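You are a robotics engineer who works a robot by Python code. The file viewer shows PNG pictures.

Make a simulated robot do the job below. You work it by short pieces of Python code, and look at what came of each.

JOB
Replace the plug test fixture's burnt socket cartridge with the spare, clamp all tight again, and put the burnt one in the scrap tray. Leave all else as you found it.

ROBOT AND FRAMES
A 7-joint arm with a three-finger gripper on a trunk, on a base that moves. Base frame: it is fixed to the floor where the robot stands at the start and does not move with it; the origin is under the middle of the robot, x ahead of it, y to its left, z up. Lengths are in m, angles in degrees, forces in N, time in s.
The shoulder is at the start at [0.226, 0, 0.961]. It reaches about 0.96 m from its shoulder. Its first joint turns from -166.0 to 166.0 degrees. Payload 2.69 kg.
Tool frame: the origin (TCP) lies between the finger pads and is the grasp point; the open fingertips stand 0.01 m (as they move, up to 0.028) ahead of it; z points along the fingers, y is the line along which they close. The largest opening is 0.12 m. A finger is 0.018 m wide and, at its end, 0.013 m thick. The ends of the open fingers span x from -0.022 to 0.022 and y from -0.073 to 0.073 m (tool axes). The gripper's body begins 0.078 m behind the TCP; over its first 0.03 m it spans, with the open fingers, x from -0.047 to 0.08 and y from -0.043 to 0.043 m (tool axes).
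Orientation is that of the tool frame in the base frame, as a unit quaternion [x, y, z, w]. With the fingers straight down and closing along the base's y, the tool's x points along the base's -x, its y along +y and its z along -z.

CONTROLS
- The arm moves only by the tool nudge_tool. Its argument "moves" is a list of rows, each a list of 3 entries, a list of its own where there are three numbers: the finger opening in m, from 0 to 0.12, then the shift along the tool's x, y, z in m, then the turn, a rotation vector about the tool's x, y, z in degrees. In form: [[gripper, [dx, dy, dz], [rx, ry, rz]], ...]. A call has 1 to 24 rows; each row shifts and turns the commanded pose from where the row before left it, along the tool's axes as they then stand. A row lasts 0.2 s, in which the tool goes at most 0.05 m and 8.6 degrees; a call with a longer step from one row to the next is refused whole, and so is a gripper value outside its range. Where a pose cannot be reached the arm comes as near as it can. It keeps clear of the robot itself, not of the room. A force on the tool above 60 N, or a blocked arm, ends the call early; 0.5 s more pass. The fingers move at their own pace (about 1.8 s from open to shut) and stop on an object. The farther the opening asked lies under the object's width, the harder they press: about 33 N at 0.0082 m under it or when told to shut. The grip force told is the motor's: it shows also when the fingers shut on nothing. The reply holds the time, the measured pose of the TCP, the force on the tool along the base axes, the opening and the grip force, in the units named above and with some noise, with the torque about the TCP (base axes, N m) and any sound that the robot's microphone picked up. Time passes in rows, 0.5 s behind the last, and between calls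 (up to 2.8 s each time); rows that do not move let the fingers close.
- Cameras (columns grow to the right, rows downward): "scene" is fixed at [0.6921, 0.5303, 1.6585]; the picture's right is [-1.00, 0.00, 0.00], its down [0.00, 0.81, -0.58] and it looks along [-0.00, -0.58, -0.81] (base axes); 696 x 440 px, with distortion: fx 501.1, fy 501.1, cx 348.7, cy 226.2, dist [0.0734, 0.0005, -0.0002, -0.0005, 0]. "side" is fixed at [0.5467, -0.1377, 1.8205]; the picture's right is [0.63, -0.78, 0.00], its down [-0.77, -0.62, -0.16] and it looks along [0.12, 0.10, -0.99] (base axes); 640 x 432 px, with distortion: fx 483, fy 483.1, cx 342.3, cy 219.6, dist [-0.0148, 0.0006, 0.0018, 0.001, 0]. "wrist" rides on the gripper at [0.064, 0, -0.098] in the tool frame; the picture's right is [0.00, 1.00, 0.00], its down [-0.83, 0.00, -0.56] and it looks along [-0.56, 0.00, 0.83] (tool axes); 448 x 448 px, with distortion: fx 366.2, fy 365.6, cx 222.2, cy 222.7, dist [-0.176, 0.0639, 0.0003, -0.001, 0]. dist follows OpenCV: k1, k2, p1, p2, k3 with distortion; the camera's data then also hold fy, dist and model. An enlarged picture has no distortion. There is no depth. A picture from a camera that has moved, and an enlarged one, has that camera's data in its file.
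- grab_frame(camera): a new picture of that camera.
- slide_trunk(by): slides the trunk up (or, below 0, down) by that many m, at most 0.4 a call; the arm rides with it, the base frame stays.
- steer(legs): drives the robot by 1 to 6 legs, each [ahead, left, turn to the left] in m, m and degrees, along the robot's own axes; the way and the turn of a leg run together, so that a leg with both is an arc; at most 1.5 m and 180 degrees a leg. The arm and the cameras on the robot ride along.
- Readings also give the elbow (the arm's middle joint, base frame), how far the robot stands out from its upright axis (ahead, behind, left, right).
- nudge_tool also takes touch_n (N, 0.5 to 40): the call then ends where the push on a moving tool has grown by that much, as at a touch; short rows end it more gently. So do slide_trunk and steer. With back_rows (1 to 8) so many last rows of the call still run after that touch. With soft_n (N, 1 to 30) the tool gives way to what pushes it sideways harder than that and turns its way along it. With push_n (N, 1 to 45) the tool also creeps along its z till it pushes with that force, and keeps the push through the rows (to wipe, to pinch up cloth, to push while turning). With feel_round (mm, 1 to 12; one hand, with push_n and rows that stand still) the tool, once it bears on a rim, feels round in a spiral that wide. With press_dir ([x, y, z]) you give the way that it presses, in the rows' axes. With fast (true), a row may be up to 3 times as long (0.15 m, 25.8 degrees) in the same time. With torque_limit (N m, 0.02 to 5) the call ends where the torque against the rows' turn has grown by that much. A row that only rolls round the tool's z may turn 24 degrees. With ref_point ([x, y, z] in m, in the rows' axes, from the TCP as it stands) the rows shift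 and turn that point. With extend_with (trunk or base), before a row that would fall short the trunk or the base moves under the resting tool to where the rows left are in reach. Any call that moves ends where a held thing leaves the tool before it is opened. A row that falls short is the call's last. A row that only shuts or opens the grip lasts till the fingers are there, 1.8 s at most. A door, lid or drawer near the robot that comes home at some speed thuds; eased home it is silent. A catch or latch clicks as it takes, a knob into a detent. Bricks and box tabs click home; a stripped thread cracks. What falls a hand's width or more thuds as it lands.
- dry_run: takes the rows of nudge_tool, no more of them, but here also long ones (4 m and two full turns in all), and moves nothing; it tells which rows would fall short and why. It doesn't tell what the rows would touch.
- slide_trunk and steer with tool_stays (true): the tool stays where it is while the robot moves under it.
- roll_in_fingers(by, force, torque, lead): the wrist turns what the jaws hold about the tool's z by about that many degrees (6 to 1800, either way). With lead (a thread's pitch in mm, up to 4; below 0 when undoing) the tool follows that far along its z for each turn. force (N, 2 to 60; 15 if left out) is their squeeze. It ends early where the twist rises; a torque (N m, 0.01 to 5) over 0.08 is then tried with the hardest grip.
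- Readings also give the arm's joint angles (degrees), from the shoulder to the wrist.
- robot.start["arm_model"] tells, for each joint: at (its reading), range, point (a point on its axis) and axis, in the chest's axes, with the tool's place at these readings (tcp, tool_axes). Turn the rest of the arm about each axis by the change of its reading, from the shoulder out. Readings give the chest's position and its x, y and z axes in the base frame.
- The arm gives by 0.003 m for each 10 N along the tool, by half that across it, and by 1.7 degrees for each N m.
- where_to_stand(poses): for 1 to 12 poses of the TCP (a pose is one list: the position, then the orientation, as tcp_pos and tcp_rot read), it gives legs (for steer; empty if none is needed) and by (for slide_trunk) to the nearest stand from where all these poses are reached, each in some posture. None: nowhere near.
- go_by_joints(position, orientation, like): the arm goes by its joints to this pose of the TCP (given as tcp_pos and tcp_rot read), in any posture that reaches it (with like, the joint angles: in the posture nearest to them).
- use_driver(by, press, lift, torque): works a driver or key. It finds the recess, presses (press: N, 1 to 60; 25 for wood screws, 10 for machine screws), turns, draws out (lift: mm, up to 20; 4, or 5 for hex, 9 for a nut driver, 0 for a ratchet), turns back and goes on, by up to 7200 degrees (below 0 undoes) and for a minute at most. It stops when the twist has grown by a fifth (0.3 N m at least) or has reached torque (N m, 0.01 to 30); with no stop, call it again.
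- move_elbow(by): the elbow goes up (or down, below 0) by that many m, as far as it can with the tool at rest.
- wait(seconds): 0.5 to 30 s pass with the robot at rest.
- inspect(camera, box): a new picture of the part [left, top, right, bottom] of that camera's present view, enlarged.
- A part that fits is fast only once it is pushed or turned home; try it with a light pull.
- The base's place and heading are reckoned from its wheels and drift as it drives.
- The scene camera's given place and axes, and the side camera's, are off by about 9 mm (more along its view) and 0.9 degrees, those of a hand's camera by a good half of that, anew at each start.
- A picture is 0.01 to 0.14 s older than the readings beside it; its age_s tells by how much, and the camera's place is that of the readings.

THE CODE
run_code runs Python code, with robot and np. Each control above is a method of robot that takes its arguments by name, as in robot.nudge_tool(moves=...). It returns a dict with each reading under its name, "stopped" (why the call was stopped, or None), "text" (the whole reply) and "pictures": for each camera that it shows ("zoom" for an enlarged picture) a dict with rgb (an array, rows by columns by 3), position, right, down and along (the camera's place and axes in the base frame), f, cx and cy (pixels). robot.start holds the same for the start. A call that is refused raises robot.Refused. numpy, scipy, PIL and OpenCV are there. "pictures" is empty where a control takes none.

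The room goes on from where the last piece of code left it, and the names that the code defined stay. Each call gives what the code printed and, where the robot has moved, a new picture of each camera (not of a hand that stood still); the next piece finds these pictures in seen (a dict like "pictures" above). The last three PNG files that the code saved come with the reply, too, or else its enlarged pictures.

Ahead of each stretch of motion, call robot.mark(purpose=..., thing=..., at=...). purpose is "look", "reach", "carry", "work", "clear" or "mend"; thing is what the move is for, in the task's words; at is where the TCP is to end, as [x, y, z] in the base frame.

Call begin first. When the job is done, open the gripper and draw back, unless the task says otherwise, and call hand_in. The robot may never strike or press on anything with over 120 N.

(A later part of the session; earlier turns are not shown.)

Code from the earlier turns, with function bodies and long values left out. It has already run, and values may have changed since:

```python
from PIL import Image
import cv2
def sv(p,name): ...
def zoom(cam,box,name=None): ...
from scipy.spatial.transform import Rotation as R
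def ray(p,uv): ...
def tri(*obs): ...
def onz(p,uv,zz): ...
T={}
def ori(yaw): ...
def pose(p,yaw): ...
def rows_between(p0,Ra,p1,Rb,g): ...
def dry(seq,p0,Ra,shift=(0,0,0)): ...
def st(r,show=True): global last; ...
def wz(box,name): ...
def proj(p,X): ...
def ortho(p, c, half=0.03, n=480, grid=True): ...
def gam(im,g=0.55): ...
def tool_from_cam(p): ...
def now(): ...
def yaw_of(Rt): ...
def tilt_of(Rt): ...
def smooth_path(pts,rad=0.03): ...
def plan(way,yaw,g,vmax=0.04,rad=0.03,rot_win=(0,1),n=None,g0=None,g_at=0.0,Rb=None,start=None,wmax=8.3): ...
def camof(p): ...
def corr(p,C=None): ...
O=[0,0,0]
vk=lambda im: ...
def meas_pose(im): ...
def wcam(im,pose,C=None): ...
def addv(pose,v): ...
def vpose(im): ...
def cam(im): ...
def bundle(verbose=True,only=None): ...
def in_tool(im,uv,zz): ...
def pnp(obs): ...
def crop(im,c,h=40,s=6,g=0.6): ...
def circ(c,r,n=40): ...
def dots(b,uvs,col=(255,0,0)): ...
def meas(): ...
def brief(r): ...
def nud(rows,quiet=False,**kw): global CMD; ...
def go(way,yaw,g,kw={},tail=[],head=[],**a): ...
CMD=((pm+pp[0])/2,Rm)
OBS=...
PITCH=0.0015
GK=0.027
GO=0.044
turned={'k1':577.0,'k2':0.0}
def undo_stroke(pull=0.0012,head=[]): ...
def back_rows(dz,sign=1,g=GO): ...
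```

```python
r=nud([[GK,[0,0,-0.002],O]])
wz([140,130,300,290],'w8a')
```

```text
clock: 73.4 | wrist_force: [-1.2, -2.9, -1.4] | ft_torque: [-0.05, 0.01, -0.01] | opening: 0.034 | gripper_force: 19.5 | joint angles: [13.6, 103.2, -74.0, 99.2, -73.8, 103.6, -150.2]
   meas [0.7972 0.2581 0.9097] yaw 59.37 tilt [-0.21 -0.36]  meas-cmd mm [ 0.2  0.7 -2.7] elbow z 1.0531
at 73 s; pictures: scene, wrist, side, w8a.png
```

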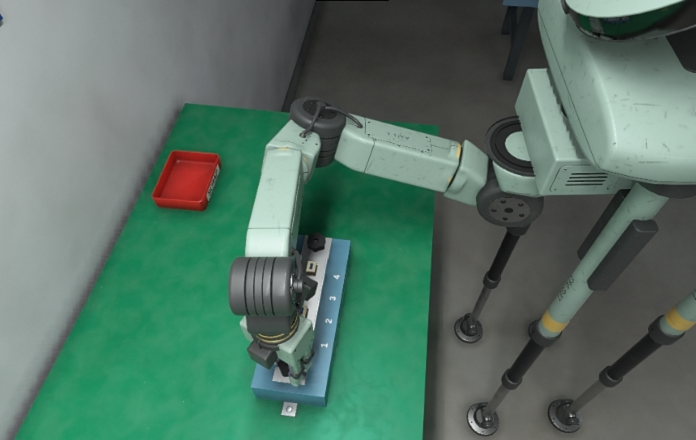

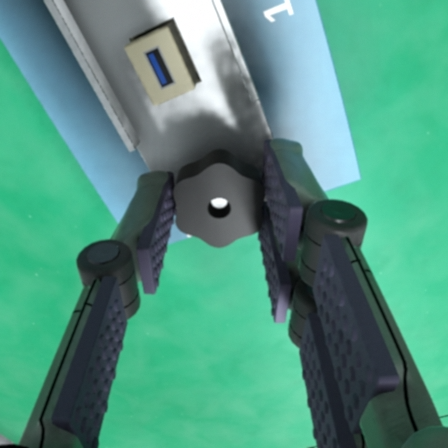

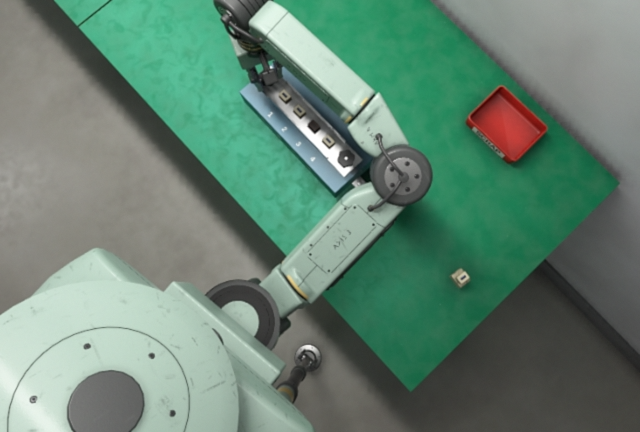

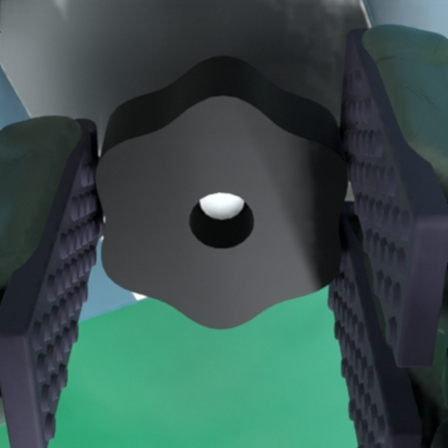

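```python
def undo_cycle(name,pull=0.004,zmin=0.9085):
    top=0.8878+PITCH*turned[name]/360
    zg=max(zmin,top+0.0155)
    rows=back_rows(CMD[0][2]-zg)+[[GK,O,O]]+[[GK,[0,0,-PITCH/16-(pull/3 if i>=5 else 0)],[0,0,-22.5]] for i in range(8)]
    r=nud(rows); turned[name]+=180
    dz=(meas()[0]-CMD[0])[2]; fz=r['wrist_force'][2]
    print('   turned',turned[name],'dz',round(dz*1000,1),'fz',fz)
    return r,dz,fz
ims=[]
for i in range(3):
    r,dz,fz=undo_cycle('k1')
    ims.append(zoom('wrist',[180,170,260,250])['rgb'])
    if r['stopped'] or not (fz<-1.5 and dz<-0.0018): break
Image.fromarray(gam(np.hstack(ims))).save('o.png')
```

```text
clock: 78.7 | wrist_force: [-3.1, -4.9, -7.3] | ft_torque: [-0.13, -0.02, -0.04] | opening: 0.034 | gripper_force: 19.4 | joint angles: [14.2, 105.5, -76.0, 99.1, -71.9, 101.4, -150.6]
   meas [0.7973 0.2561 0.9087] yaw 58.96 tilt [-0.4  -0.56]  meas-cmd mm [ 0.3 -1.3 -4.5] elbow z 1.0664
   turned 937.0 dz -4.5 fz -7.3
clock: 84.1 | wrist_force: [1.8, -2.4, -8.1] | ft_torque: [0.04, -0.02, -0.04] | opening: 0.034 | gripper_force: 19.1 | joint angles: [13.8, 103.3, -74.0, 99.3, -73.8, 103.4, -150.0]
   meas [0.7972 0.2573 0.909 ] yaw 59.13 tilt [-0.09 -0.24]  meas-cmd mm [ 0.2 -0.1 -4.3] elbow z 1.0515
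   turned 1117.0 dz -4.3 fz -8.1
clock: 90.0 | wrist_force: [-1.9, -4.5, -11.5] | ft_torque: [-0.06, 0.21, -0.04] | opening: 0.034 | gripper_force: 19.3 | joint angles: [14.3, 105.5, -75.9, 99.3, -71.9, 101.5, -150.8]
   meas [0.7971 0.2563 0.9086] yaw 59.26 tilt [-0.25 -0.6 ]  meas-cmd mm [ 0.1 -1.1 -4.7] elbow z 1.0664
   turned 1297.0 dz -4.7 fz -11.5
at 90 s; pictures: scene, wrist, side, o.png
```

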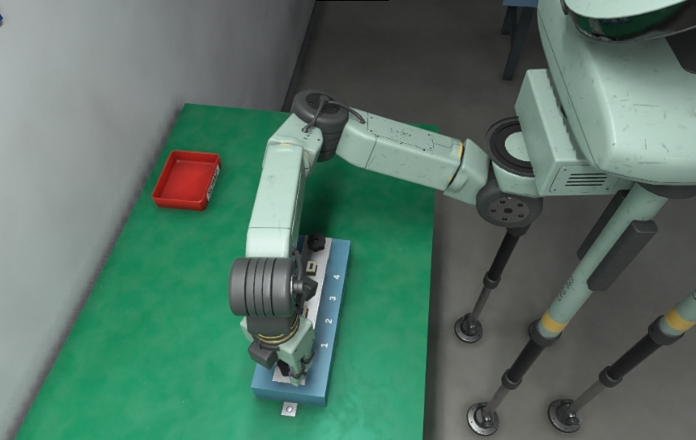

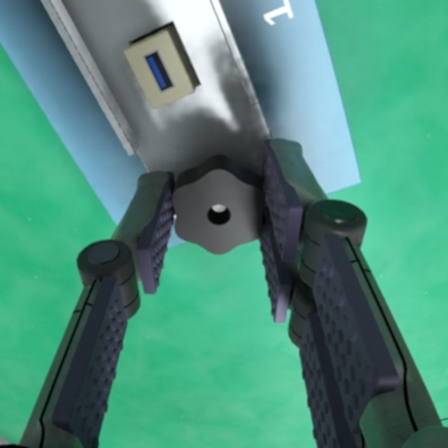

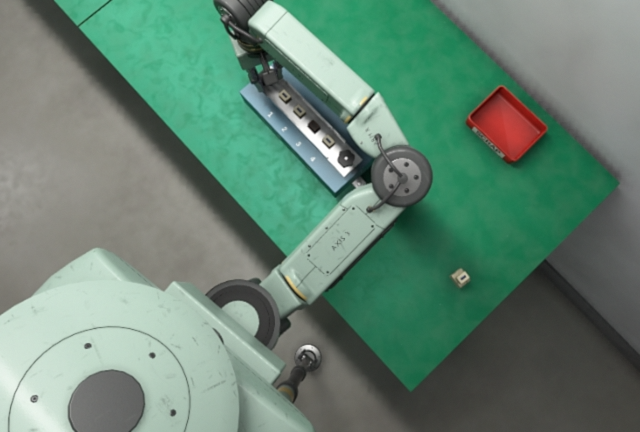

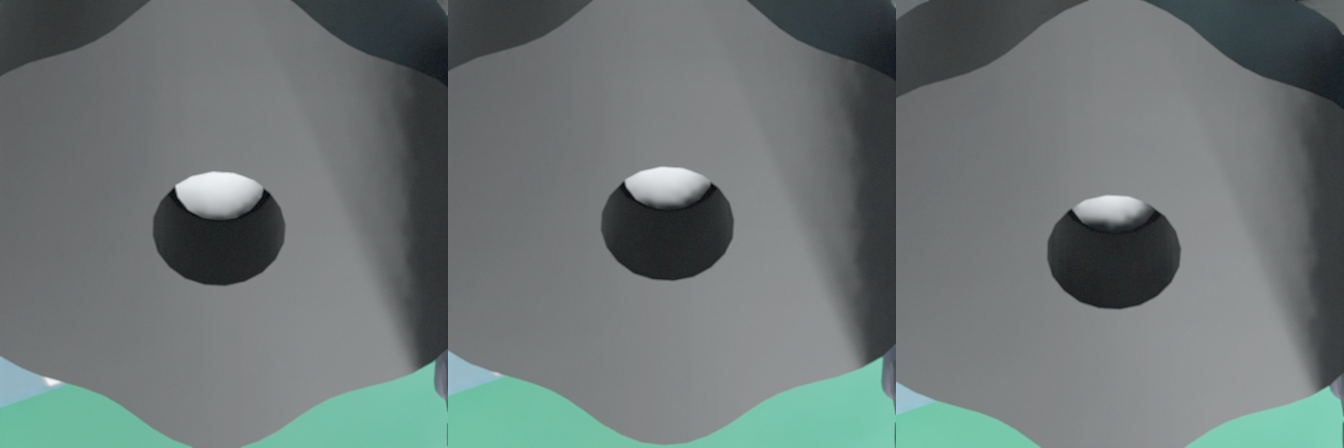

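```python
ims=[]
for i in range(6):
    r,dz,fz=undo_cycle('k1',pull=0.003)
    ims.append(cv2.resize(zoom('wrist',[180,170,260,250])['rgb'],(224,224)))
    if r['stopped'] or not (fz<-1.5 and dz<-0.0015): break
Image.fromarray(gam(np.hstack(ims))).save('o.png')
```

```text
clock: 95.6 | wrist_force: [0.1, -3.4, 0.1] | ft_torque: [-0.07, 0.02, 0.02] | opening: 0.034 | gripper_force: 19.2 | joint angles: [13.5, 103.4, -73.7, 99.0, -73.7, 103.9, -150.1]
   meas [0.7963 0.2575 0.9114] yaw 59.22 tilt [-0.09 -0.33]  meas-cmd mm [-0.7  0.1 -1. ] elbow z 1.0513
   turned 1477.0 dz -1.0 fz 0.1
at 96 s; pictures: scene, wrist, side, o.png
```

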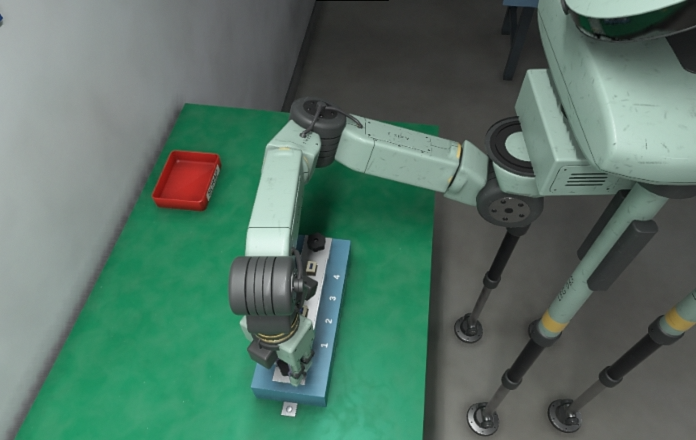

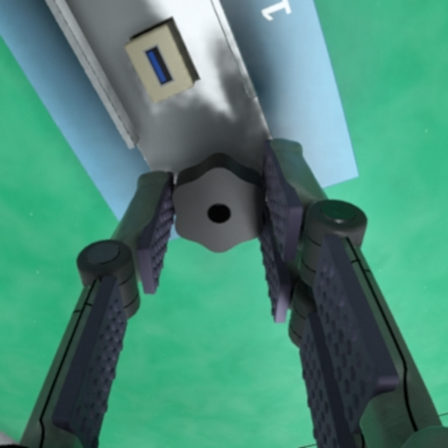

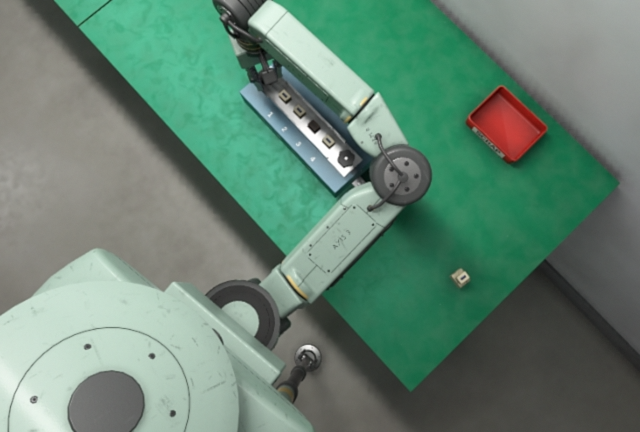

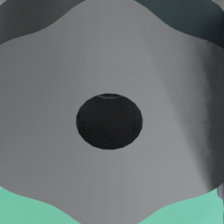

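```python
wz([140,130,300,290],'w9a')
K1_OFF=(CMD[0].copy(),CMD[1],meas()[0])
park1=np.array([0.816,0.385])
robot.mark(purpose='carry',thing='clamp knob from socket 1 end, to the bench',at=[park1[0],park1[1],0.835])
r=nud([[GK,[0,0,-0.005],O]]*4,touch_n=8)
if not r['stopped']:
    wz([140,100,300,260],'w10a')
    r=go([[0.797,0.2574,0.95],[park1[0],park1[1],0.94],[park1[0],park1[1],0.845]],-21,GK,rad=[0.02,0.05],vmax=0.035)
    wz([140,130,300,290],'w11a')
```

```text
clock: 96.8 | wrist_force: [0.7, 0.2, 0.3] | ft_torque: [-0.02, 0.02, 0.02] | opening: 0.034 | gripper_force: 19.3 | joint angles: [13.1, 104.9, -72.2, 97.2, -72.2, 105.3, -150.3]
   meas [0.7966 0.2575 0.9323] yaw 58.96 tilt [-0.06 -0.24]  meas-cmd mm [-0.4  0.1 -0.2] elbow z 1.0615
rows 13
clock: 99.9 | wrist_force: [-0.1, 0.5, -0.1] | ft_torque: [-0.02, -0.04, 0.03] | opening: 0.034 | gripper_force: 19.2 | joint angles: [-5.9, 105.0, -89.9, 79.5, -75.3, 92.8, -73.6]
   meas [0.8151 0.3867 0.8441] yaw -20.82 tilt [ 0.06 -0.1 ]  meas-cmd mm [-0.9  1.7 -0.9] elbow z 1.051
at 100 s; pictures: scene, wrist, side, w9a.png, w10a.png, w11a.png
```

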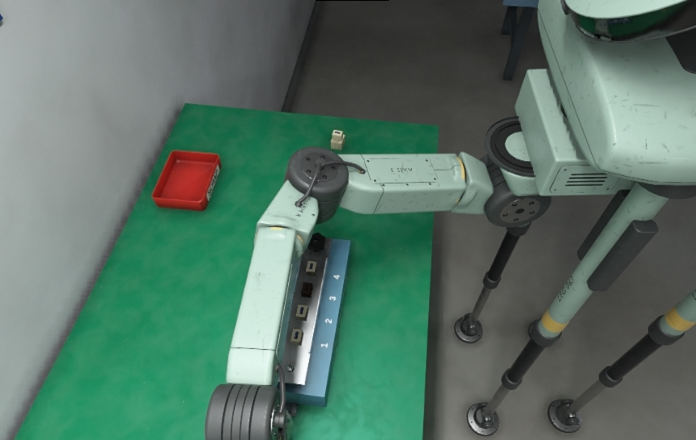

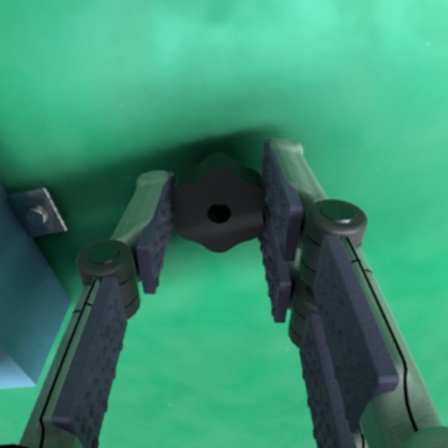

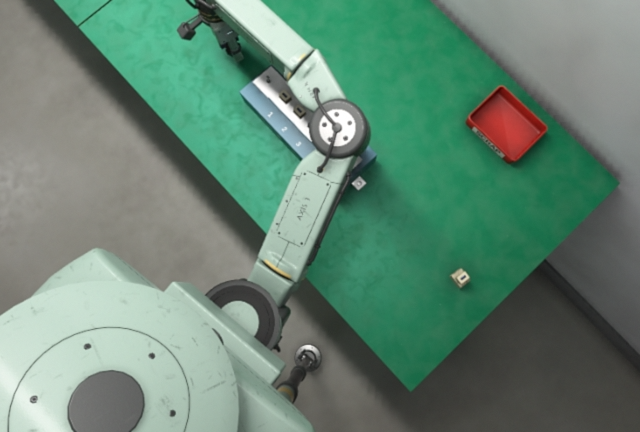

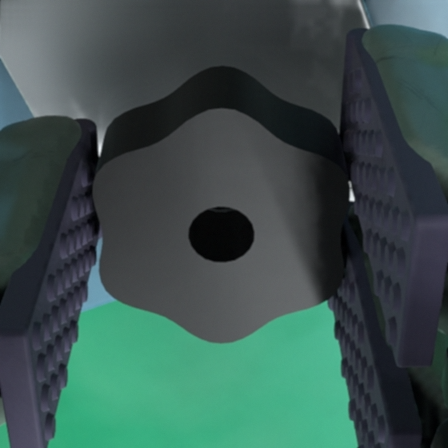

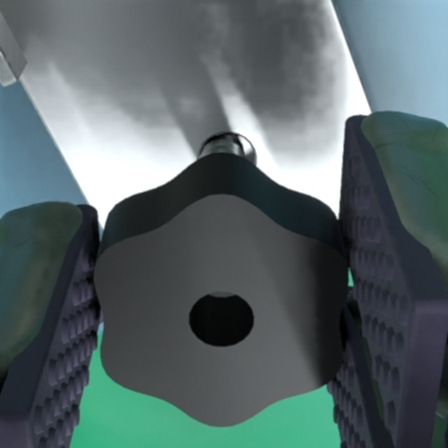

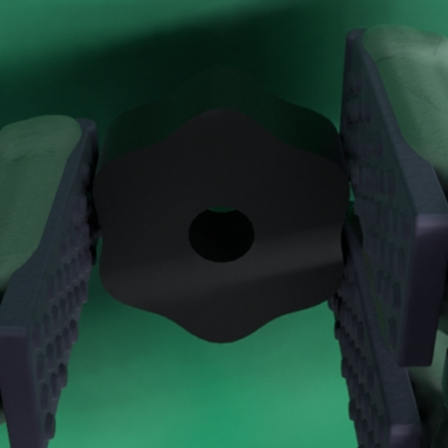

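```python
zoom('scene',[265,345,325,400],'sc_s1')
r=nud([[GK,[0,0,0.002],O]]*8,touch_n=2)
wz([140,130,300,290],'w12a')
```

```text
clock: 101.9 | wrist_force: [-0.4, 0.4, 1.2] | ft_torque: [-0.01, -0.04, -0.01] | opening: 0.034 | gripper_force: 19.6 | joint angles: [-5.6, 104.2, -90.5, 80.4, -75.9, 91.9, -73.3] | stopped in row 8: the force on the tool changed by as much as was asked; the commanded pose now lies on the row's line, as far along as the tool got
   meas [0.8155 0.3846 0.8333] yaw -20.64 tilt [-0.01 -0.14]  meas-cmd mm [-0.5 -0.4  4.3] elbow z 1.0467
at 102 s; pictures: scene, wrist, side, sc_s1.png, w12a.png
```

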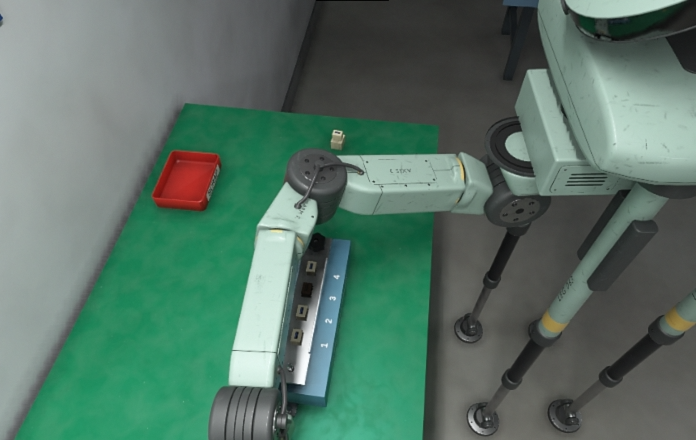

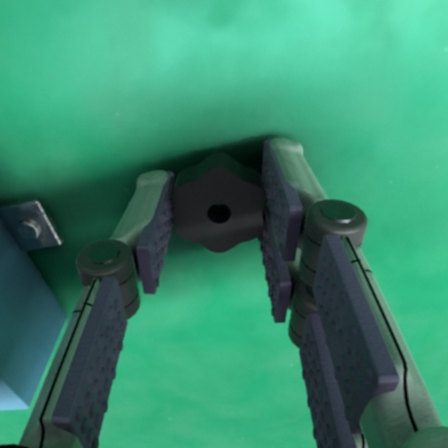

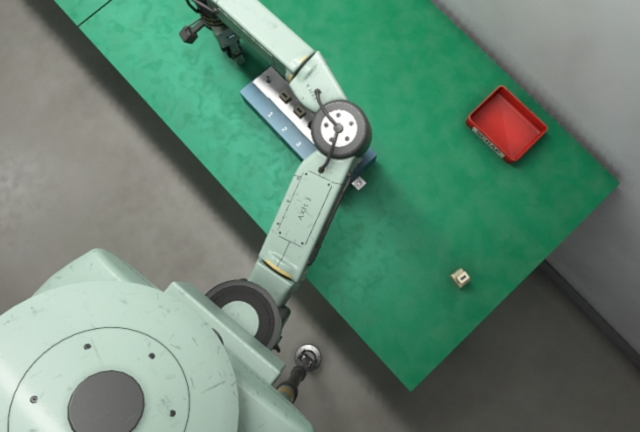

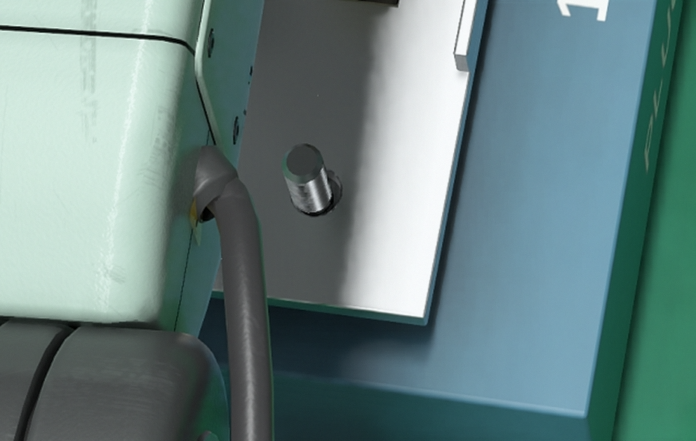

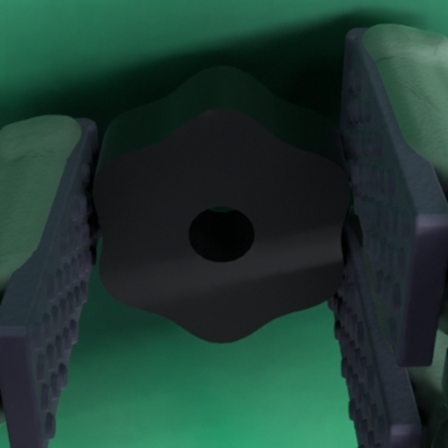

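```python
CMD=(np.array([0.816,0.385,0.8333]),ori(-21)); YAW=-21.0
PARK1=(CMD[0].copy(),YAW)
def planz(way,dyaw,g,vmax=0.04,rad=0.03,rot_win=(0,1),g0=None,g_at=0.0,wmax=20):
    p0,Ra=CMD
    path,L=smooth_path([p0]+list(way),rad)
    for N in range(1,60):
        t=(np.arange(N)+0.5)/N
        k=min(0.5,2.5/N); v=np.minimum(1,np.minimum(t,1-t)/k); s=np.r_[0,np.cumsum(v)]/v.sum()
        ps=np.stack([np.interp(s*L[-1],L,path[:,i]) for i in range(3)],1)
        u=np.clip((s-rot_win[0])/(rot_win[1]-rot_win[0]),0,1)
        if np.linalg.norm(np.diff(ps,axis=0),axis=1).max()<=vmax and abs(dyaw)*np.diff(u).max()<=wmax: break
    rows=[];Rt=Ra
    for i in range(N):
        w=[0,0,float(-dyaw*(u[i+1]-u[i]))]
        rows.append([float(g if (g0 is None or s[i]>=g_at) else g0),[float(x) for x in Rt.inv().apply(ps[i+1]-ps[i])],w]); Rt=Rt*R.from_rotvec(w,degrees=True)
    return rows
def nud(rows,quiet=False,**kw):
    global CMD,YAW
    rows=[[float(g),[float(x) for x in d],[float(x) for x in w]] for g,d,w in rows]
    r=st(robot.nudge_tool(moves=rows,**kw),False)
    p,Rt=CMD; y=YAW; tr=[(p,Rt,y)]
    for g,d,w in rows:
        for f in np.linspace(0.05,1,20): tr.append((p+Rt.apply(d)*f,Rt*R.from_rotvec(np.array(w)*f,degrees=True),y-w[2]*f))
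        p,Rt,y=tr[-1]
    if r['stopped']:
        pm,Rm=meas()
        p,Rt,y=min(tr,key=lambda t:np.linalg.norm(t[0]-pm)**2+(0.05*(t[1].inv()*Rm).magnitude())**2)
    CMD=(p,Rt); YAW=y
    if not quiet or r['stopped']: brief(r)
    return r
def goz(way,yaw,g,kw={},head=[],tail=[],check=True,**a):
    rows=list(head)+planz(way,yaw-YAW,g,**a)+list(tail)
    print('rows',len(rows))
    if check:
        t=robot.dry_run(moves=rows[:24])['text']
        if 'every row' not in t: print(t); raise RuntimeError('reach')
    for i in range(0,len(rows),24):
        r=nud(rows[i:i+24],**kw)
        if r['stopped']: break
    return r
k2=np.array([0.7627,0.0238])
robot.mark(purpose='clear',thing='clamp knob set on the bench',at=[0.816,0.385,0.88])
r=nud([[0.046,O,O]])
wz([140,130,300,290],'w13a')
robot.mark(purpose='reach',thing='clamp knob at socket 4',at=[k2[0],k2[1],0.903])
r=goz([[0.816,0.385,0.965],[k2[0],k2[1],0.965],[k2[0],k2[1],0.928]],-278.2,0.046,rad=[0.06,0.03],rot_win=(0.1,0.96))
wz([140,80,300,240],'w14a')
```

```text
clock: 102.5 | wrist_force: [0.2, -0.5, 0.6] | mean force: [-0.02, -0.05, 0.22] | ft_torque: [-0.01, 0.0, -0.01] | opening: 0.0461 | gripper_force: 0.0 | joint angles: [-5.7, 104.2, -90.5, 80.3, -75.9, 92.0, -73.4]
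   meas [0.8156 0.385  0.8333] yaw -20.64 tilt [-0.01 -0.14]  meas-cmd mm [-0.4  0.  -0. ] elbow z 1.0491
rows 18
Traceback (most recent call last):
  File "code32", line 47, in <module>
    r=goz([[0.816,0.385,0.965],[k2[0],k2[1],0.965],[k2[0],k2[1],0.928]],-278.2,0.046,rad=[0.06,0.03],rot_win=(0.1,0.96))
  File "code32", line 39, in goz
    r=nud(rows[i:i+24],**kw)
  File "code32", line 21, in nud
    r=st(robot.nudge_tool(moves=rows,**kw),False)
         ~~~~~~~~~~~~~~~~^^^^^^^^^^^^^^^^^
Refused: row 4 steps farther than a row can; nothing moved
at 103 s; pictures: scene, wrist, side, w13a.png
```

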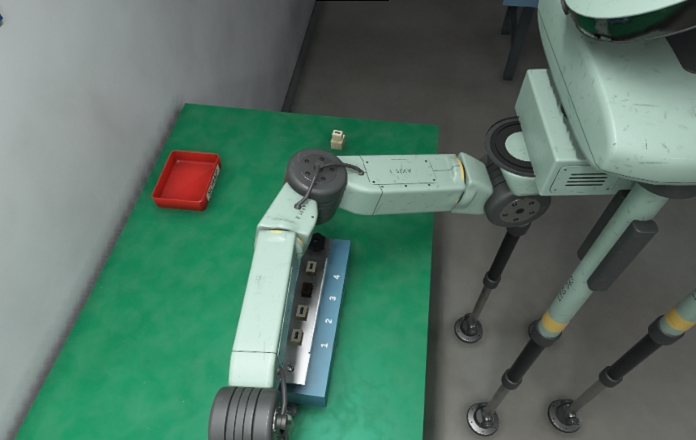

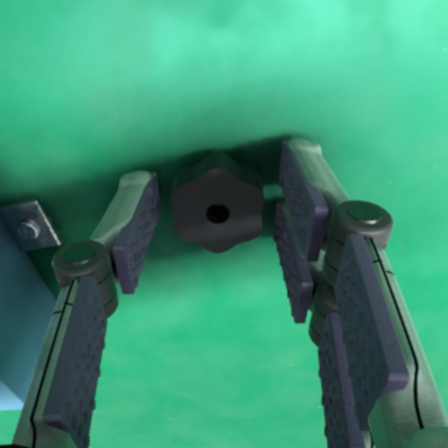

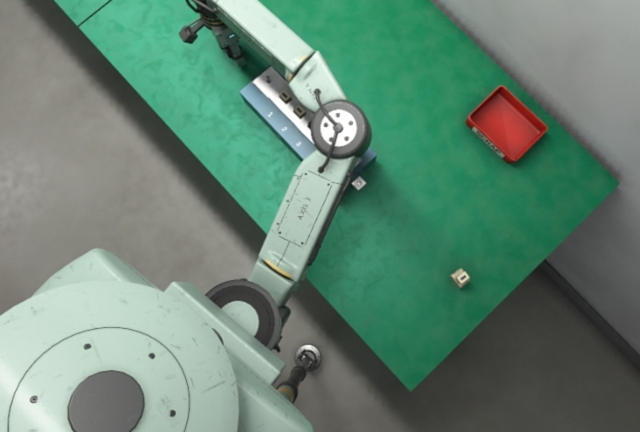

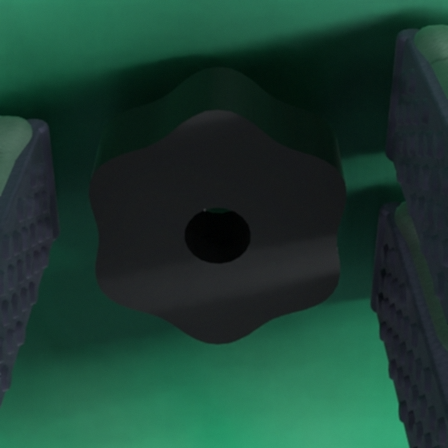

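```python
robot.mark(purpose='reach',thing='clamp knob at socket 4',at=[k2[0],k2[1],0.903])
r=goz([[0.816,0.385,0.965],[k2[0],k2[1],0.965],[k2[0],k2[1],0.928]],-158.2,0.046,rad=[0.06,0.03],rot_win=(0.06,1),wmax=8.4)
wz([140,80,300,240],'w14a'); wz([100,0,340,240],'w14b')
for n,ks in (('w14a',['k2','s2']),('w14b',['pl--','pl+-','box--','box+-'])):
    for k in ks: print(n,k,proj(cam(n),T[k]))
```

```text
rows 20
clock: 106.9 | wrist_force: [-0.5, -0.2, -0.7] | ft_torque: [0.04, 0.01, 0.01] | opening: 0.0461 | gripper_force: 0.1 | joint angles: [58.3, 113.2, -67.7, 122.0, -58.7, 95.2, 47.7]
   meas [0.7636 0.0226 0.9289] yaw -158.13 tilt [-0.07 -0.28]  meas-cmd mm [ 0.9 -1.2  0.9] elbow z 1.1151
w14a k2 [207.8775 280.6882]
w14a s2 [209.7718 273.1989]
w14b pl-- [235.728  409.4504]
w14b pl+- [338.1966 266.1479]
w14b box-- [209.655  467.4102]
w14b box+- [437.7274 155.0839]
at 107 s; pictures: scene, wrist, side, w14a.png, w14b.png
```

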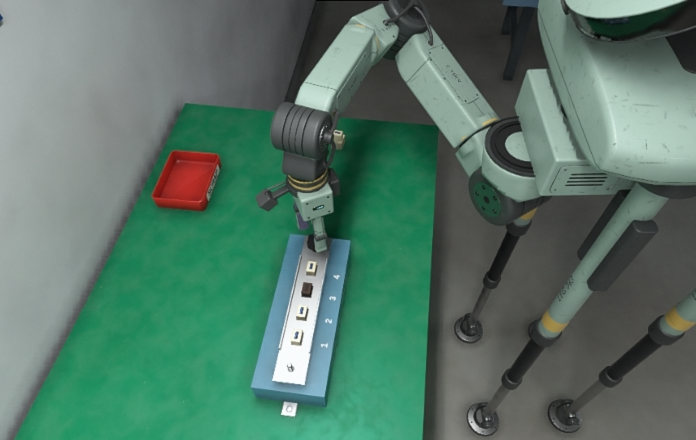

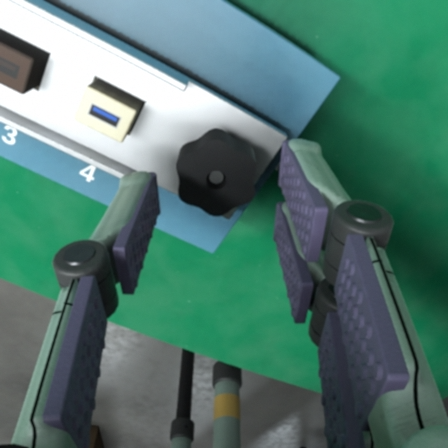

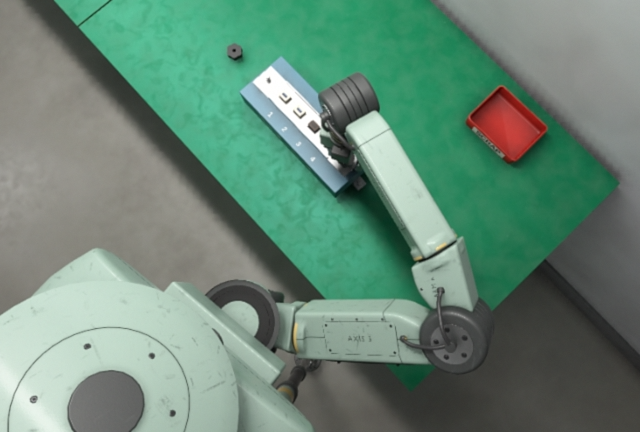

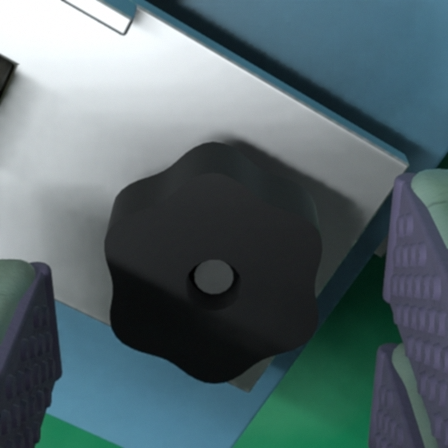

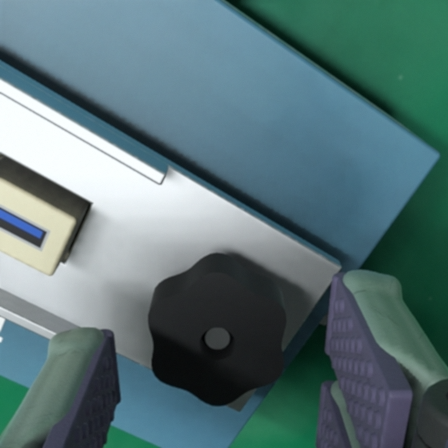

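```python
OBS+=[('k2','w14a',(213.5,284)),('s2','w14a',(213.5,277)),('box+-','w14b',(440,154))]
bundle(only=['k1','k2','s1','s2','c3','sp'])
p,Rt=vpose('w14a'); print(p,Rt.inv().apply(T['k2']-p),CMD[0])
zoom('side',[215,35,255,69],'sd_pk1')
k2=(T['k2']+T['s2'])[:2]/2
```

```text
scene [-1.7209 10.8643 -5.3387] [-0.1375 -0.6239  0.5857]
side [-1.5932  2.0045 -1.8212] [-0.0191  0.245   0.0804]
wrist [ 1.2895 -6.2172 -1.0123] [-0.1009  0.0099  0.0906]
wrist sd [0.3061 0.5803 0.8339] [0.131  0.1118 0.0821] finger [0.0098 0.0275 0.0001] cost 32.89970527904361
view [0.5299 0.2453 1.0676] [-0.27  0.08 -0.1 ] [-0.01  0.06 -0.  ]
view [0.731  0.2925 1.0721] [ 0.15 -0.13  0.22] [ 0.   -0.02  0.01]
view [0.7483 0.2989 1.0004] [ 0.31 -0.15  0.07] [-0.02 -0.07  0.1 ]
view [0.7487 0.2952 0.9993] [-0.69  0.19  0.13] [-0.11  0.01 -0.  ]
view [0.7649 0.203  1.0109] [ 0.13  0.13 -0.03] [-0.04  0.06 -0.04]
view [0.8234 0.046  1.0269] [ 0.09  0.27 -0.25] [-0.03  0.01 -0.1 ]
view [0.8307 0.3138 1.0046] [ 0.11 -0.5  -0.05] [-0.    0.04  0.06]
c3 [0.7766 0.1187 0.8815] [0.4 0.4 1.1]
k1 [0.7971 0.2573 0.8877] [0.3 0.3 1. ]
k2 [0.7627 0.0233 0.8879] [0.4 0.5 1. ]
s1 [0.797  0.2574 0.8854] [0.3 0.3 1. ]
s2 [0.7627 0.0233 0.8856] [0.4 0.5 1. ]
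sp [ 0.7274 -0.3099  0.8378] [1.  1.6 2. ]
[0.7637 0.0228 0.9286] [-0.0006 -0.001   0.0407] [0.7627 0.0238 0.928 ]
at 107 s; pictures: sd_pk1.png
```

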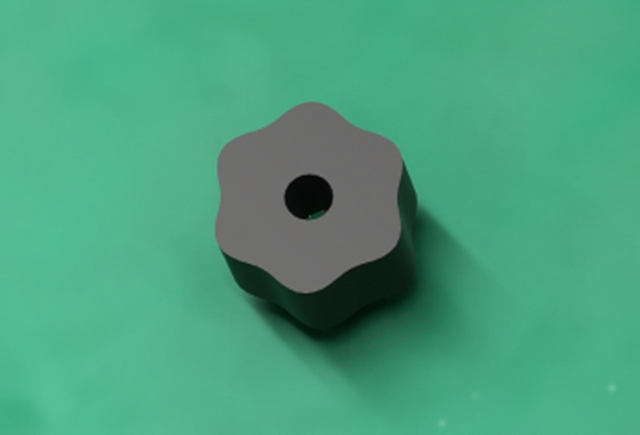

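```python
r=goz([[k2[0],k2[1]+0.0002,0.903]],YAW,0.044,vmax=0.012,tail=[[0.0,O,O],[0.0,O,O]])
wz([140,130,300,290],'w15a')
robot.mark(purpose='work',thing='clamp knob at socket 4 (unscrew)',at=[k2[0],k2[1],0.911])
r=nud([[0.0,O,[0,0,-3]]]*2,torque_limit=2.5)
wz([140,130,300,290],'w16a')
```

```text
rows 6
clock: 108.9 | wrist_force: [0.4, 3.3, -0.6] | mean force: [-0.41, 3.79, -0.25] | ft_torque: [0.03, 0.01, -0.02] | opening: 0.034 | gripper_force: 32.9 | joint angles: [58.3, 111.6, -70.5, 124.3, -61.3, 92.7, 48.3]
   meas [0.7637 0.0249 0.902 ] yaw -158.02 tilt [-0.09  0.11]  meas-cmd mm [ 1.   1.4 -1. ] elbow z 1.1026
clock: 109.7 | wrist_force: [-0.5, 3.5, 0.9] | ft_torque: [-0.05, -0.03, -0.01] | opening: 0.034 | gripper_force: 33.0 | joint angles: [58.0, 110.6, -70.1, 124.3, -61.8, 93.6, 43.1]
   meas [0.7625 0.0246 0.902 ] yaw -152.35 tilt [-0.15  0.09]  meas-cmd mm [-0.2  1.1 -1. ] elbow z 1.0978
at 110 s; pictures: scene, wrist, side, w15a.png, w16a.png
```

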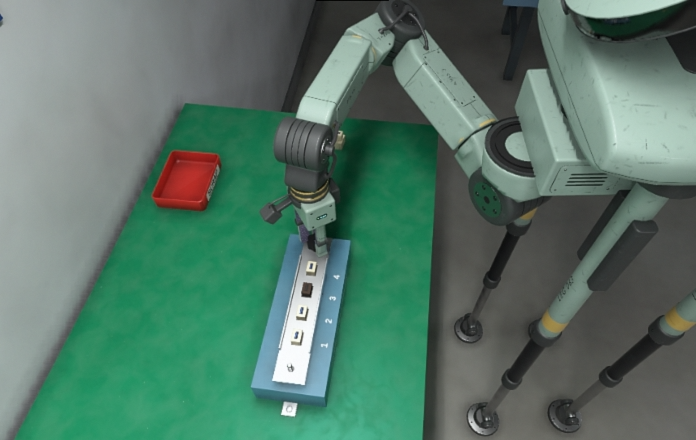

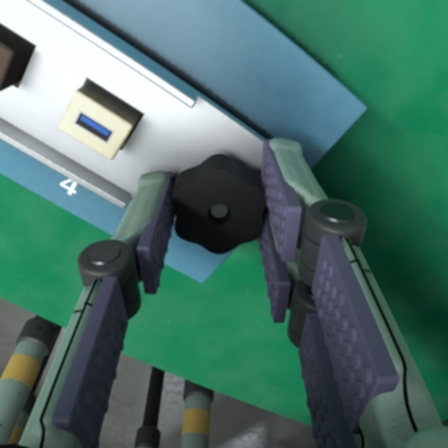

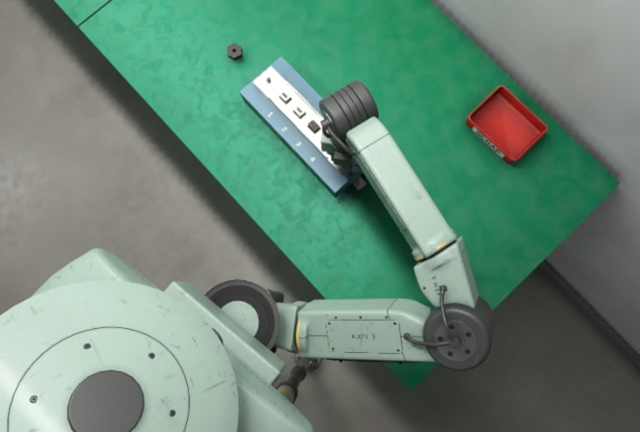

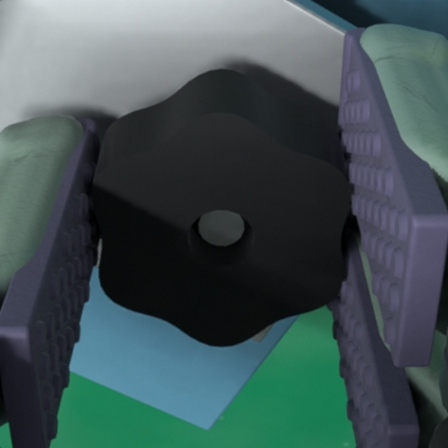

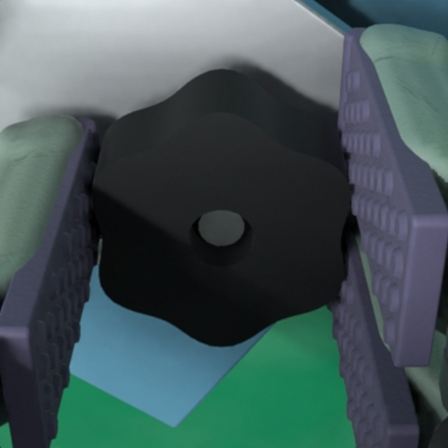

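```python
d=CMD[1].inv().apply([0.0002,0.001,0])
r=nud([[0.0,d,[0,0,-8]]]+[[0.0,[0,0,-0.0001],[0,0,-50/3]]]*3); turned['k2']=64
print(robot.dry_run(moves=back_rows(0))['text'])
def undo_cycle(name,pull=0.0,zmin=0.9035):
    top=0.8878+PITCH*turned[name]/360
    zg=max(zmin,top+0.0158)
    rows=back_rows(CMD[0][2]-zg)+[[GK,O,O]]+[[GK,[0,0,-PITCH/16-(pull/3 if i>=5 else 0)],[0,0,-22.5]] for i in range(8)]
    r=nud(rows); turned[name]+=180
    dz=(meas()[0]-CMD[0])[2]; fz=r['wrist_force'][2]
    print('   turned',turned[name],'dz',round(dz*1000,1),'fz',fz)
    return r,dz,fz
ims=[]
for i in range(4):
    r,dz,fz=undo_cycle('k2')
    ims.append(cv2.resize(zoom('wrist',[160,150,280,270])['rgb'],(300,300)))
    if r['stopped'] or np.linalg.norm(r['wrist_force'])>10: break
Image.fromarray(gam(np.hstack(ims))).save('o.png')
```

```text
clock: 110.9 | wrist_force: [-4.4, 0.3, -0.3] | ft_torque: [0.04, -0.01, -0.04] | opening: 0.034 | gripper_force: 32.8 | joint angles: [54.8, 103.4, -66.9, 124.3, -65.3, 100.7, -11.8]
   meas [0.7619 0.0256 0.9029] yaw -93.77 tilt [-0.15  0.01]  meas-cmd mm [-1.   1.1 -0.4] elbow z 1.058
every row is in reach
clock: 116.4 | wrist_force: [-4.2, -5.5, -2.3] | ft_torque: [-0.19, -0.14, -0.01] | opening: 0.034 | gripper_force: 21.9 | joint angles: [55.5, 105.2, -67.6, 124.4, -64.7, 99.5, -12.5]
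   meas [0.7617 0.0236 0.9035] yaw -93.71 tilt [-0.12 -0.55]  meas-cmd mm [-1.2 -0.8 -1.1] elbow z 1.0669
   turned 244 dz -1.1 fz -2.3
clock: 122.3 | wrist_force: [-4.8, -4.3, -0.3] | ft_torque: [-0.21, -0.02, -0.04] | opening: 0.034 | gripper_force: 19.7 | joint angles: [55.3, 104.8, -67.3, 124.2, -64.7, 100.0, -12.2]
   meas [0.7625 0.0241 0.905 ] yaw -93.98 tilt [-0.09 -0.49]  meas-cmd mm [-0.5 -0.4 -0.3] elbow z 1.0638
   turned 424 dz -0.3 fz -0.3
clock: 128.1 | wrist_force: [-3.4, -5.7, -0.4] | ft_torque: [-0.18, -0.02, -0.04] | opening: 0.034 | gripper_force: 19.5 | joint angles: [55.0, 104.1, -66.8, 124.1, -64.9, 100.9, -12.1]
   meas [0.7618 0.0236 0.9063] yaw -93.82 tilt [-0.16 -0.5 ]  meas-cmd mm [-1.1 -0.9  0.2] elbow z 1.0619
   turned 604 dz 0.2 fz -0.4
clock: 133.6 | wrist_force: [-3.0, -4.1, 0.2] | ft_torque: [-0.15, -0.06, -0.05] | opening: 0.034 | gripper_force: 22.2 | joint angles: [55.4, 105.0, -67.1, 124.1, -64.4, 100.0, -12.7]
   meas [0.7613 0.0236 0.9061] yaw -93.68 tilt [-0.19 -0.34]  meas-cmd mm [-1.6 -0.8 -0.7] elbow z 1.0694
   turned 784 dz -0.7 fz 0.2
at 134 s; pictures: scene, wrist, side, o.png
```

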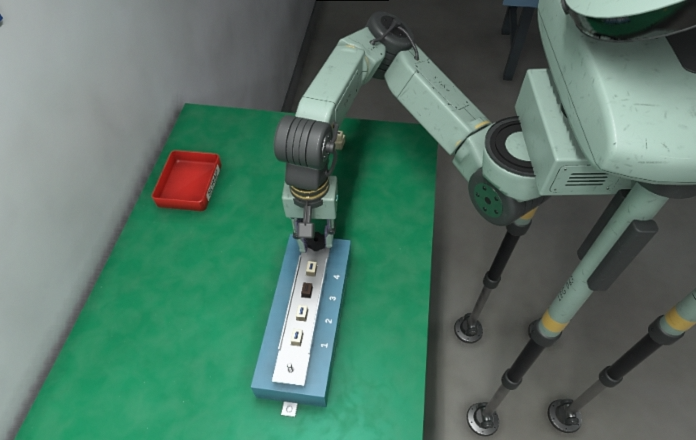

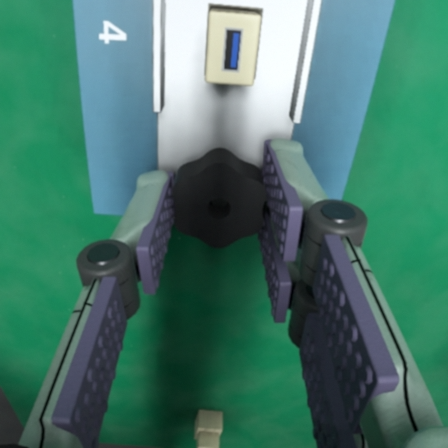

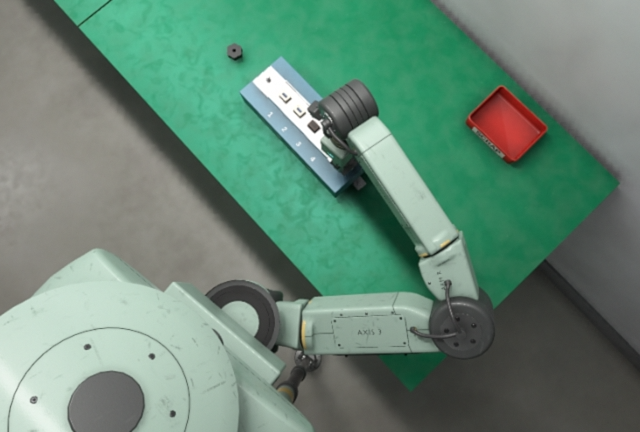

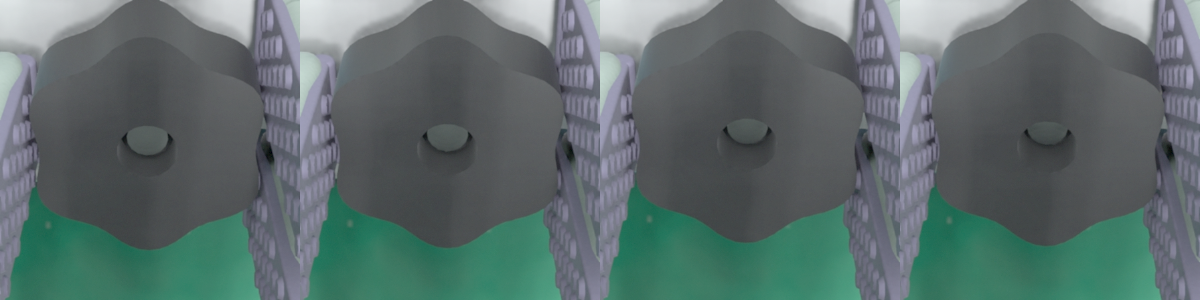

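```python
wz([175,388,245,448],'w17sp'); wz([140,0,330,190],'w17a')
def undo_cycle(name,pull=0.0,zmin=0.9035,dxy=(0,0)):
    top=0.8878+PITCH*turned[name]/360
    zg=max(zmin,top+0.0152)
    rows=back_rows(CMD[0][2]-zg)+[[GK,O,O]]+[[GK,[0,0,-PITCH/16-(pull/3 if i>=5 else 0)],[0,0,-22.5]] for i in range(8)]
    rows[0]=[rows[0][0],CMD[1].inv().apply([dxy[0],dxy[1],0]),O]
    if any(dxy): rows.insert(1,[GO,O,O])
    r=nud(rows); turned[name]+=180
    dz=(meas()[0]-CMD[0])[2]; fz=r['wrist_force'][2]
    print('   turned',turned[name],'dz',round(dz*1000,1),'fz',fz)
    return r,dz,fz
ims=[]
for i in range(4):
    r,dz,fz=undo_cycle('k2',pull=0.003 if i==3 else 0,dxy=(-0.0007,-0.0005) if i==0 else (0,0))
    ims.append(cv2.resize(zoom('wrist',[160,150,280,270])['rgb'],(300,300)))
    if r['stopped'] or np.linalg.norm(r['wrist_force'])>12: break
Image.fromarray(gam(np.hstack(ims))).save('o.png')
```

```text
clock: 139.3 | wrist_force: [-2.6, -6.1, -0.8] | ft_torque: [-0.21, -0.03, 0.04] | opening: 0.034 | gripper_force: 19.2 | joint angles: [55.3, 104.9, -66.9, 124.0, -64.5, 100.3, -12.3]
   meas [0.761  0.023  0.9066] yaw -93.94 tilt [-0.23 -0.52]  meas-cmd mm [-1.2 -1.  -0.4] elbow z 1.0643
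   turned 964 dz -0.4 fz -0.8
clock: 145.0 | wrist_force: [-1.1, -5.3, 0.7] | ft_torque: [-0.14, 0.01, -0.05] | opening: 0.034 | gripper_force: 19.7 | joint angles: [55.9, 106.0, -67.2, 124.0, -63.9, 99.2, -12.6]
   meas [0.7624 0.0239 0.9077] yaw -94.09 tilt [-0.02 -0.42]  meas-cmd mm [ 0.2 -0.1 -0. ] elbow z 1.0717
   turned 1144 dz -0.0 fz 0.7
clock: 150.5 | wrist_force: [-0.2, -3.3, -2.7] | ft_torque: [-0.02, -0.01, -0.04] | opening: 0.034 | gripper_force: 20.2 | joint angles: [54.8, 103.8, -65.9, 123.9, -64.9, 101.6, -11.6]
   meas [0.7617 0.0238 0.9084] yaw -93.91 tilt [-0.03 -0.49]  meas-cmd mm [-0.5 -0.1 -0.1] elbow z 1.056
   turned 1324 dz -0.1 fz -2.7
clock: 155.9 | wrist_force: [-0.7, -2.5, -0.2] | ft_torque: [-0.1, 0.04, 0.0] | opening: 0.034 | gripper_force: 22.6 | joint angles: [55.0, 104.9, -66.0, 123.4, -63.9, 101.2, -12.2]
   meas [0.7621 0.0234 0.9123] yaw -93.75 tilt [-0.25 -0.48]  meas-cmd mm [-0.2 -0.5  0.1] elbow z 1.0636
   turned 1504 dz 0.1 fz -0.2
at 156 s; pictures: scene, wrist, side, w17sp.png, w17a.png, o.png
```

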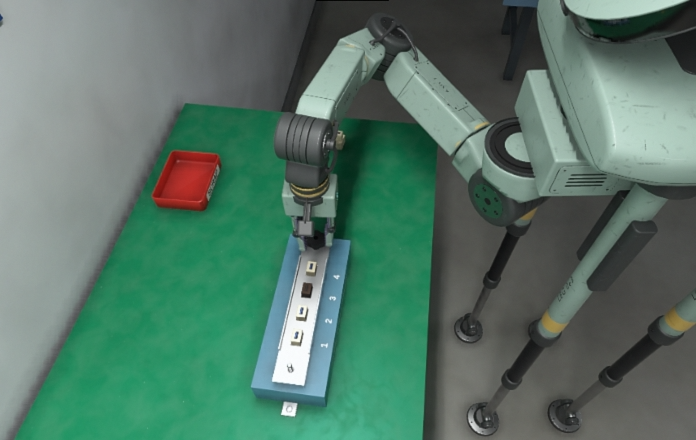

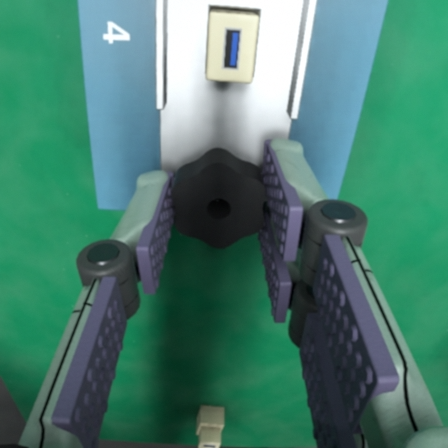

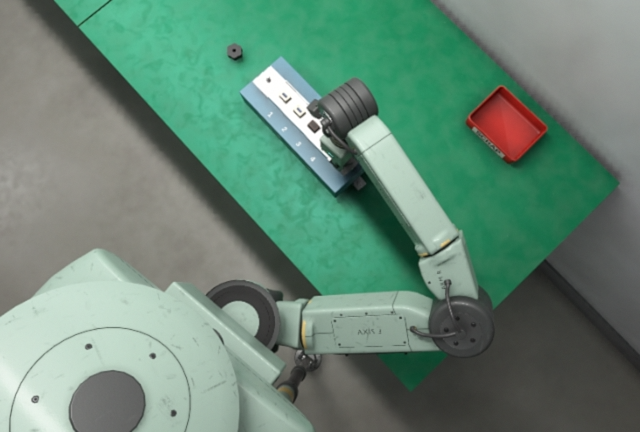

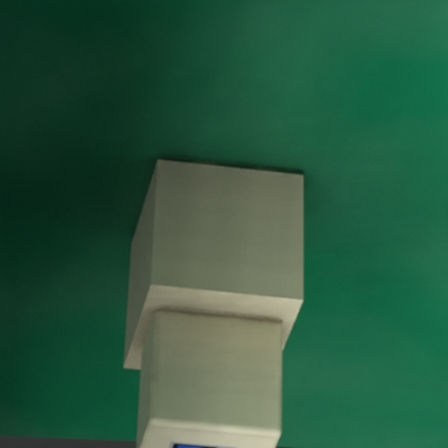

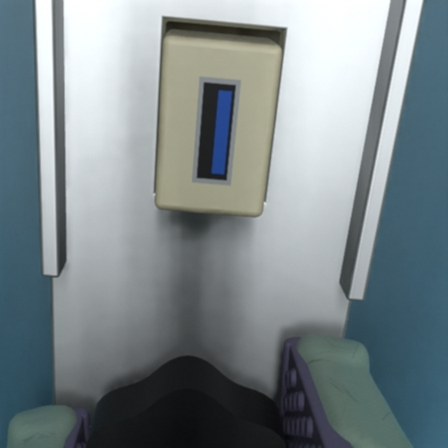

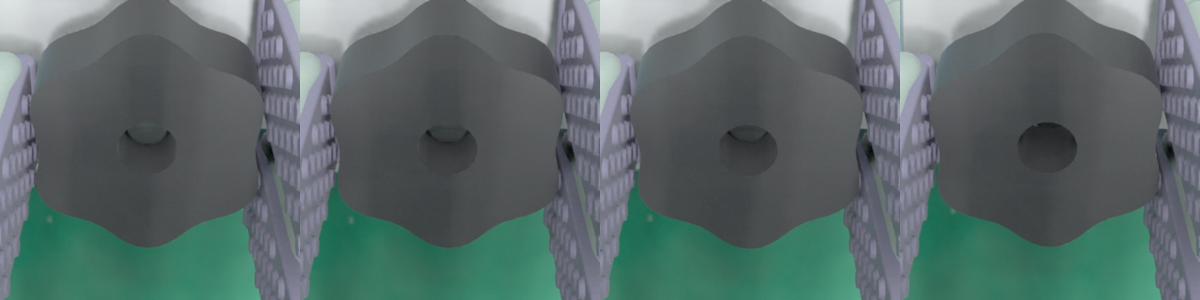

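```python
wz([140,130,300,290],'w18a')
K2_OFF=(CMD[0].copy(),CMD[1],meas()[0])
park2=np.array([0.775,-0.105])
robot.mark(purpose='carry',thing='clamp knob from socket 4 end, to the bench',at=[park2[0],park2[1],0.834])
c=CMD[0]
r=goz([[c[0],c[1],0.962],[park2[0],park2[1],0.94],[park2[0],park2[1],0.841]],-98.2,GK,rad=[0.02,0.05],vmax=0.03,wmax=8.4,rot_win=(0.2,0.9))
r=nud([[GK,[0,0,0.002],O]]*7,touch_n=2)
wz([140,130,300,290],'w19a')
```

```text
rows 11
clock: 158.5 | wrist_force: [0.7, -0.4, -0.2] | ft_torque: [0.0, 0.02, -0.01] | opening: 0.034 | gripper_force: 21.9 | joint angles: [75.1, 100.4, -75.4, 126.6, -73.0, 95.1, -28.6]
   meas [ 0.7752 -0.1035  0.8406] yaw -98.02 tilt [0.12 0.07]  meas-cmd mm [ 0.2  1.5 -0.4] elbow z 1.0328
clock: 160.3 | wrist_force: [0.1, 0.6, 1.1] | ft_torque: [0.02, -0.02, 0.03] | opening: 0.034 | gripper_force: 22.8 | joint angles: [75.3, 99.9, -76.3, 127.1, -73.9, 94.6, -28.4] | stopped in row 6: the force on the tool changed by as much as was asked; the commanded pose now lies on the row's line, as far along as the tool got
   meas [ 0.7739 -0.1034  0.8337] yaw -97.95 tilt [0.14 0.06]  meas-cmd mm [-1.1  1.6  0. ] elbow z 1.0296
at 160 s; pictures: scene, wrist, side, w18a.png, w19a.png
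```

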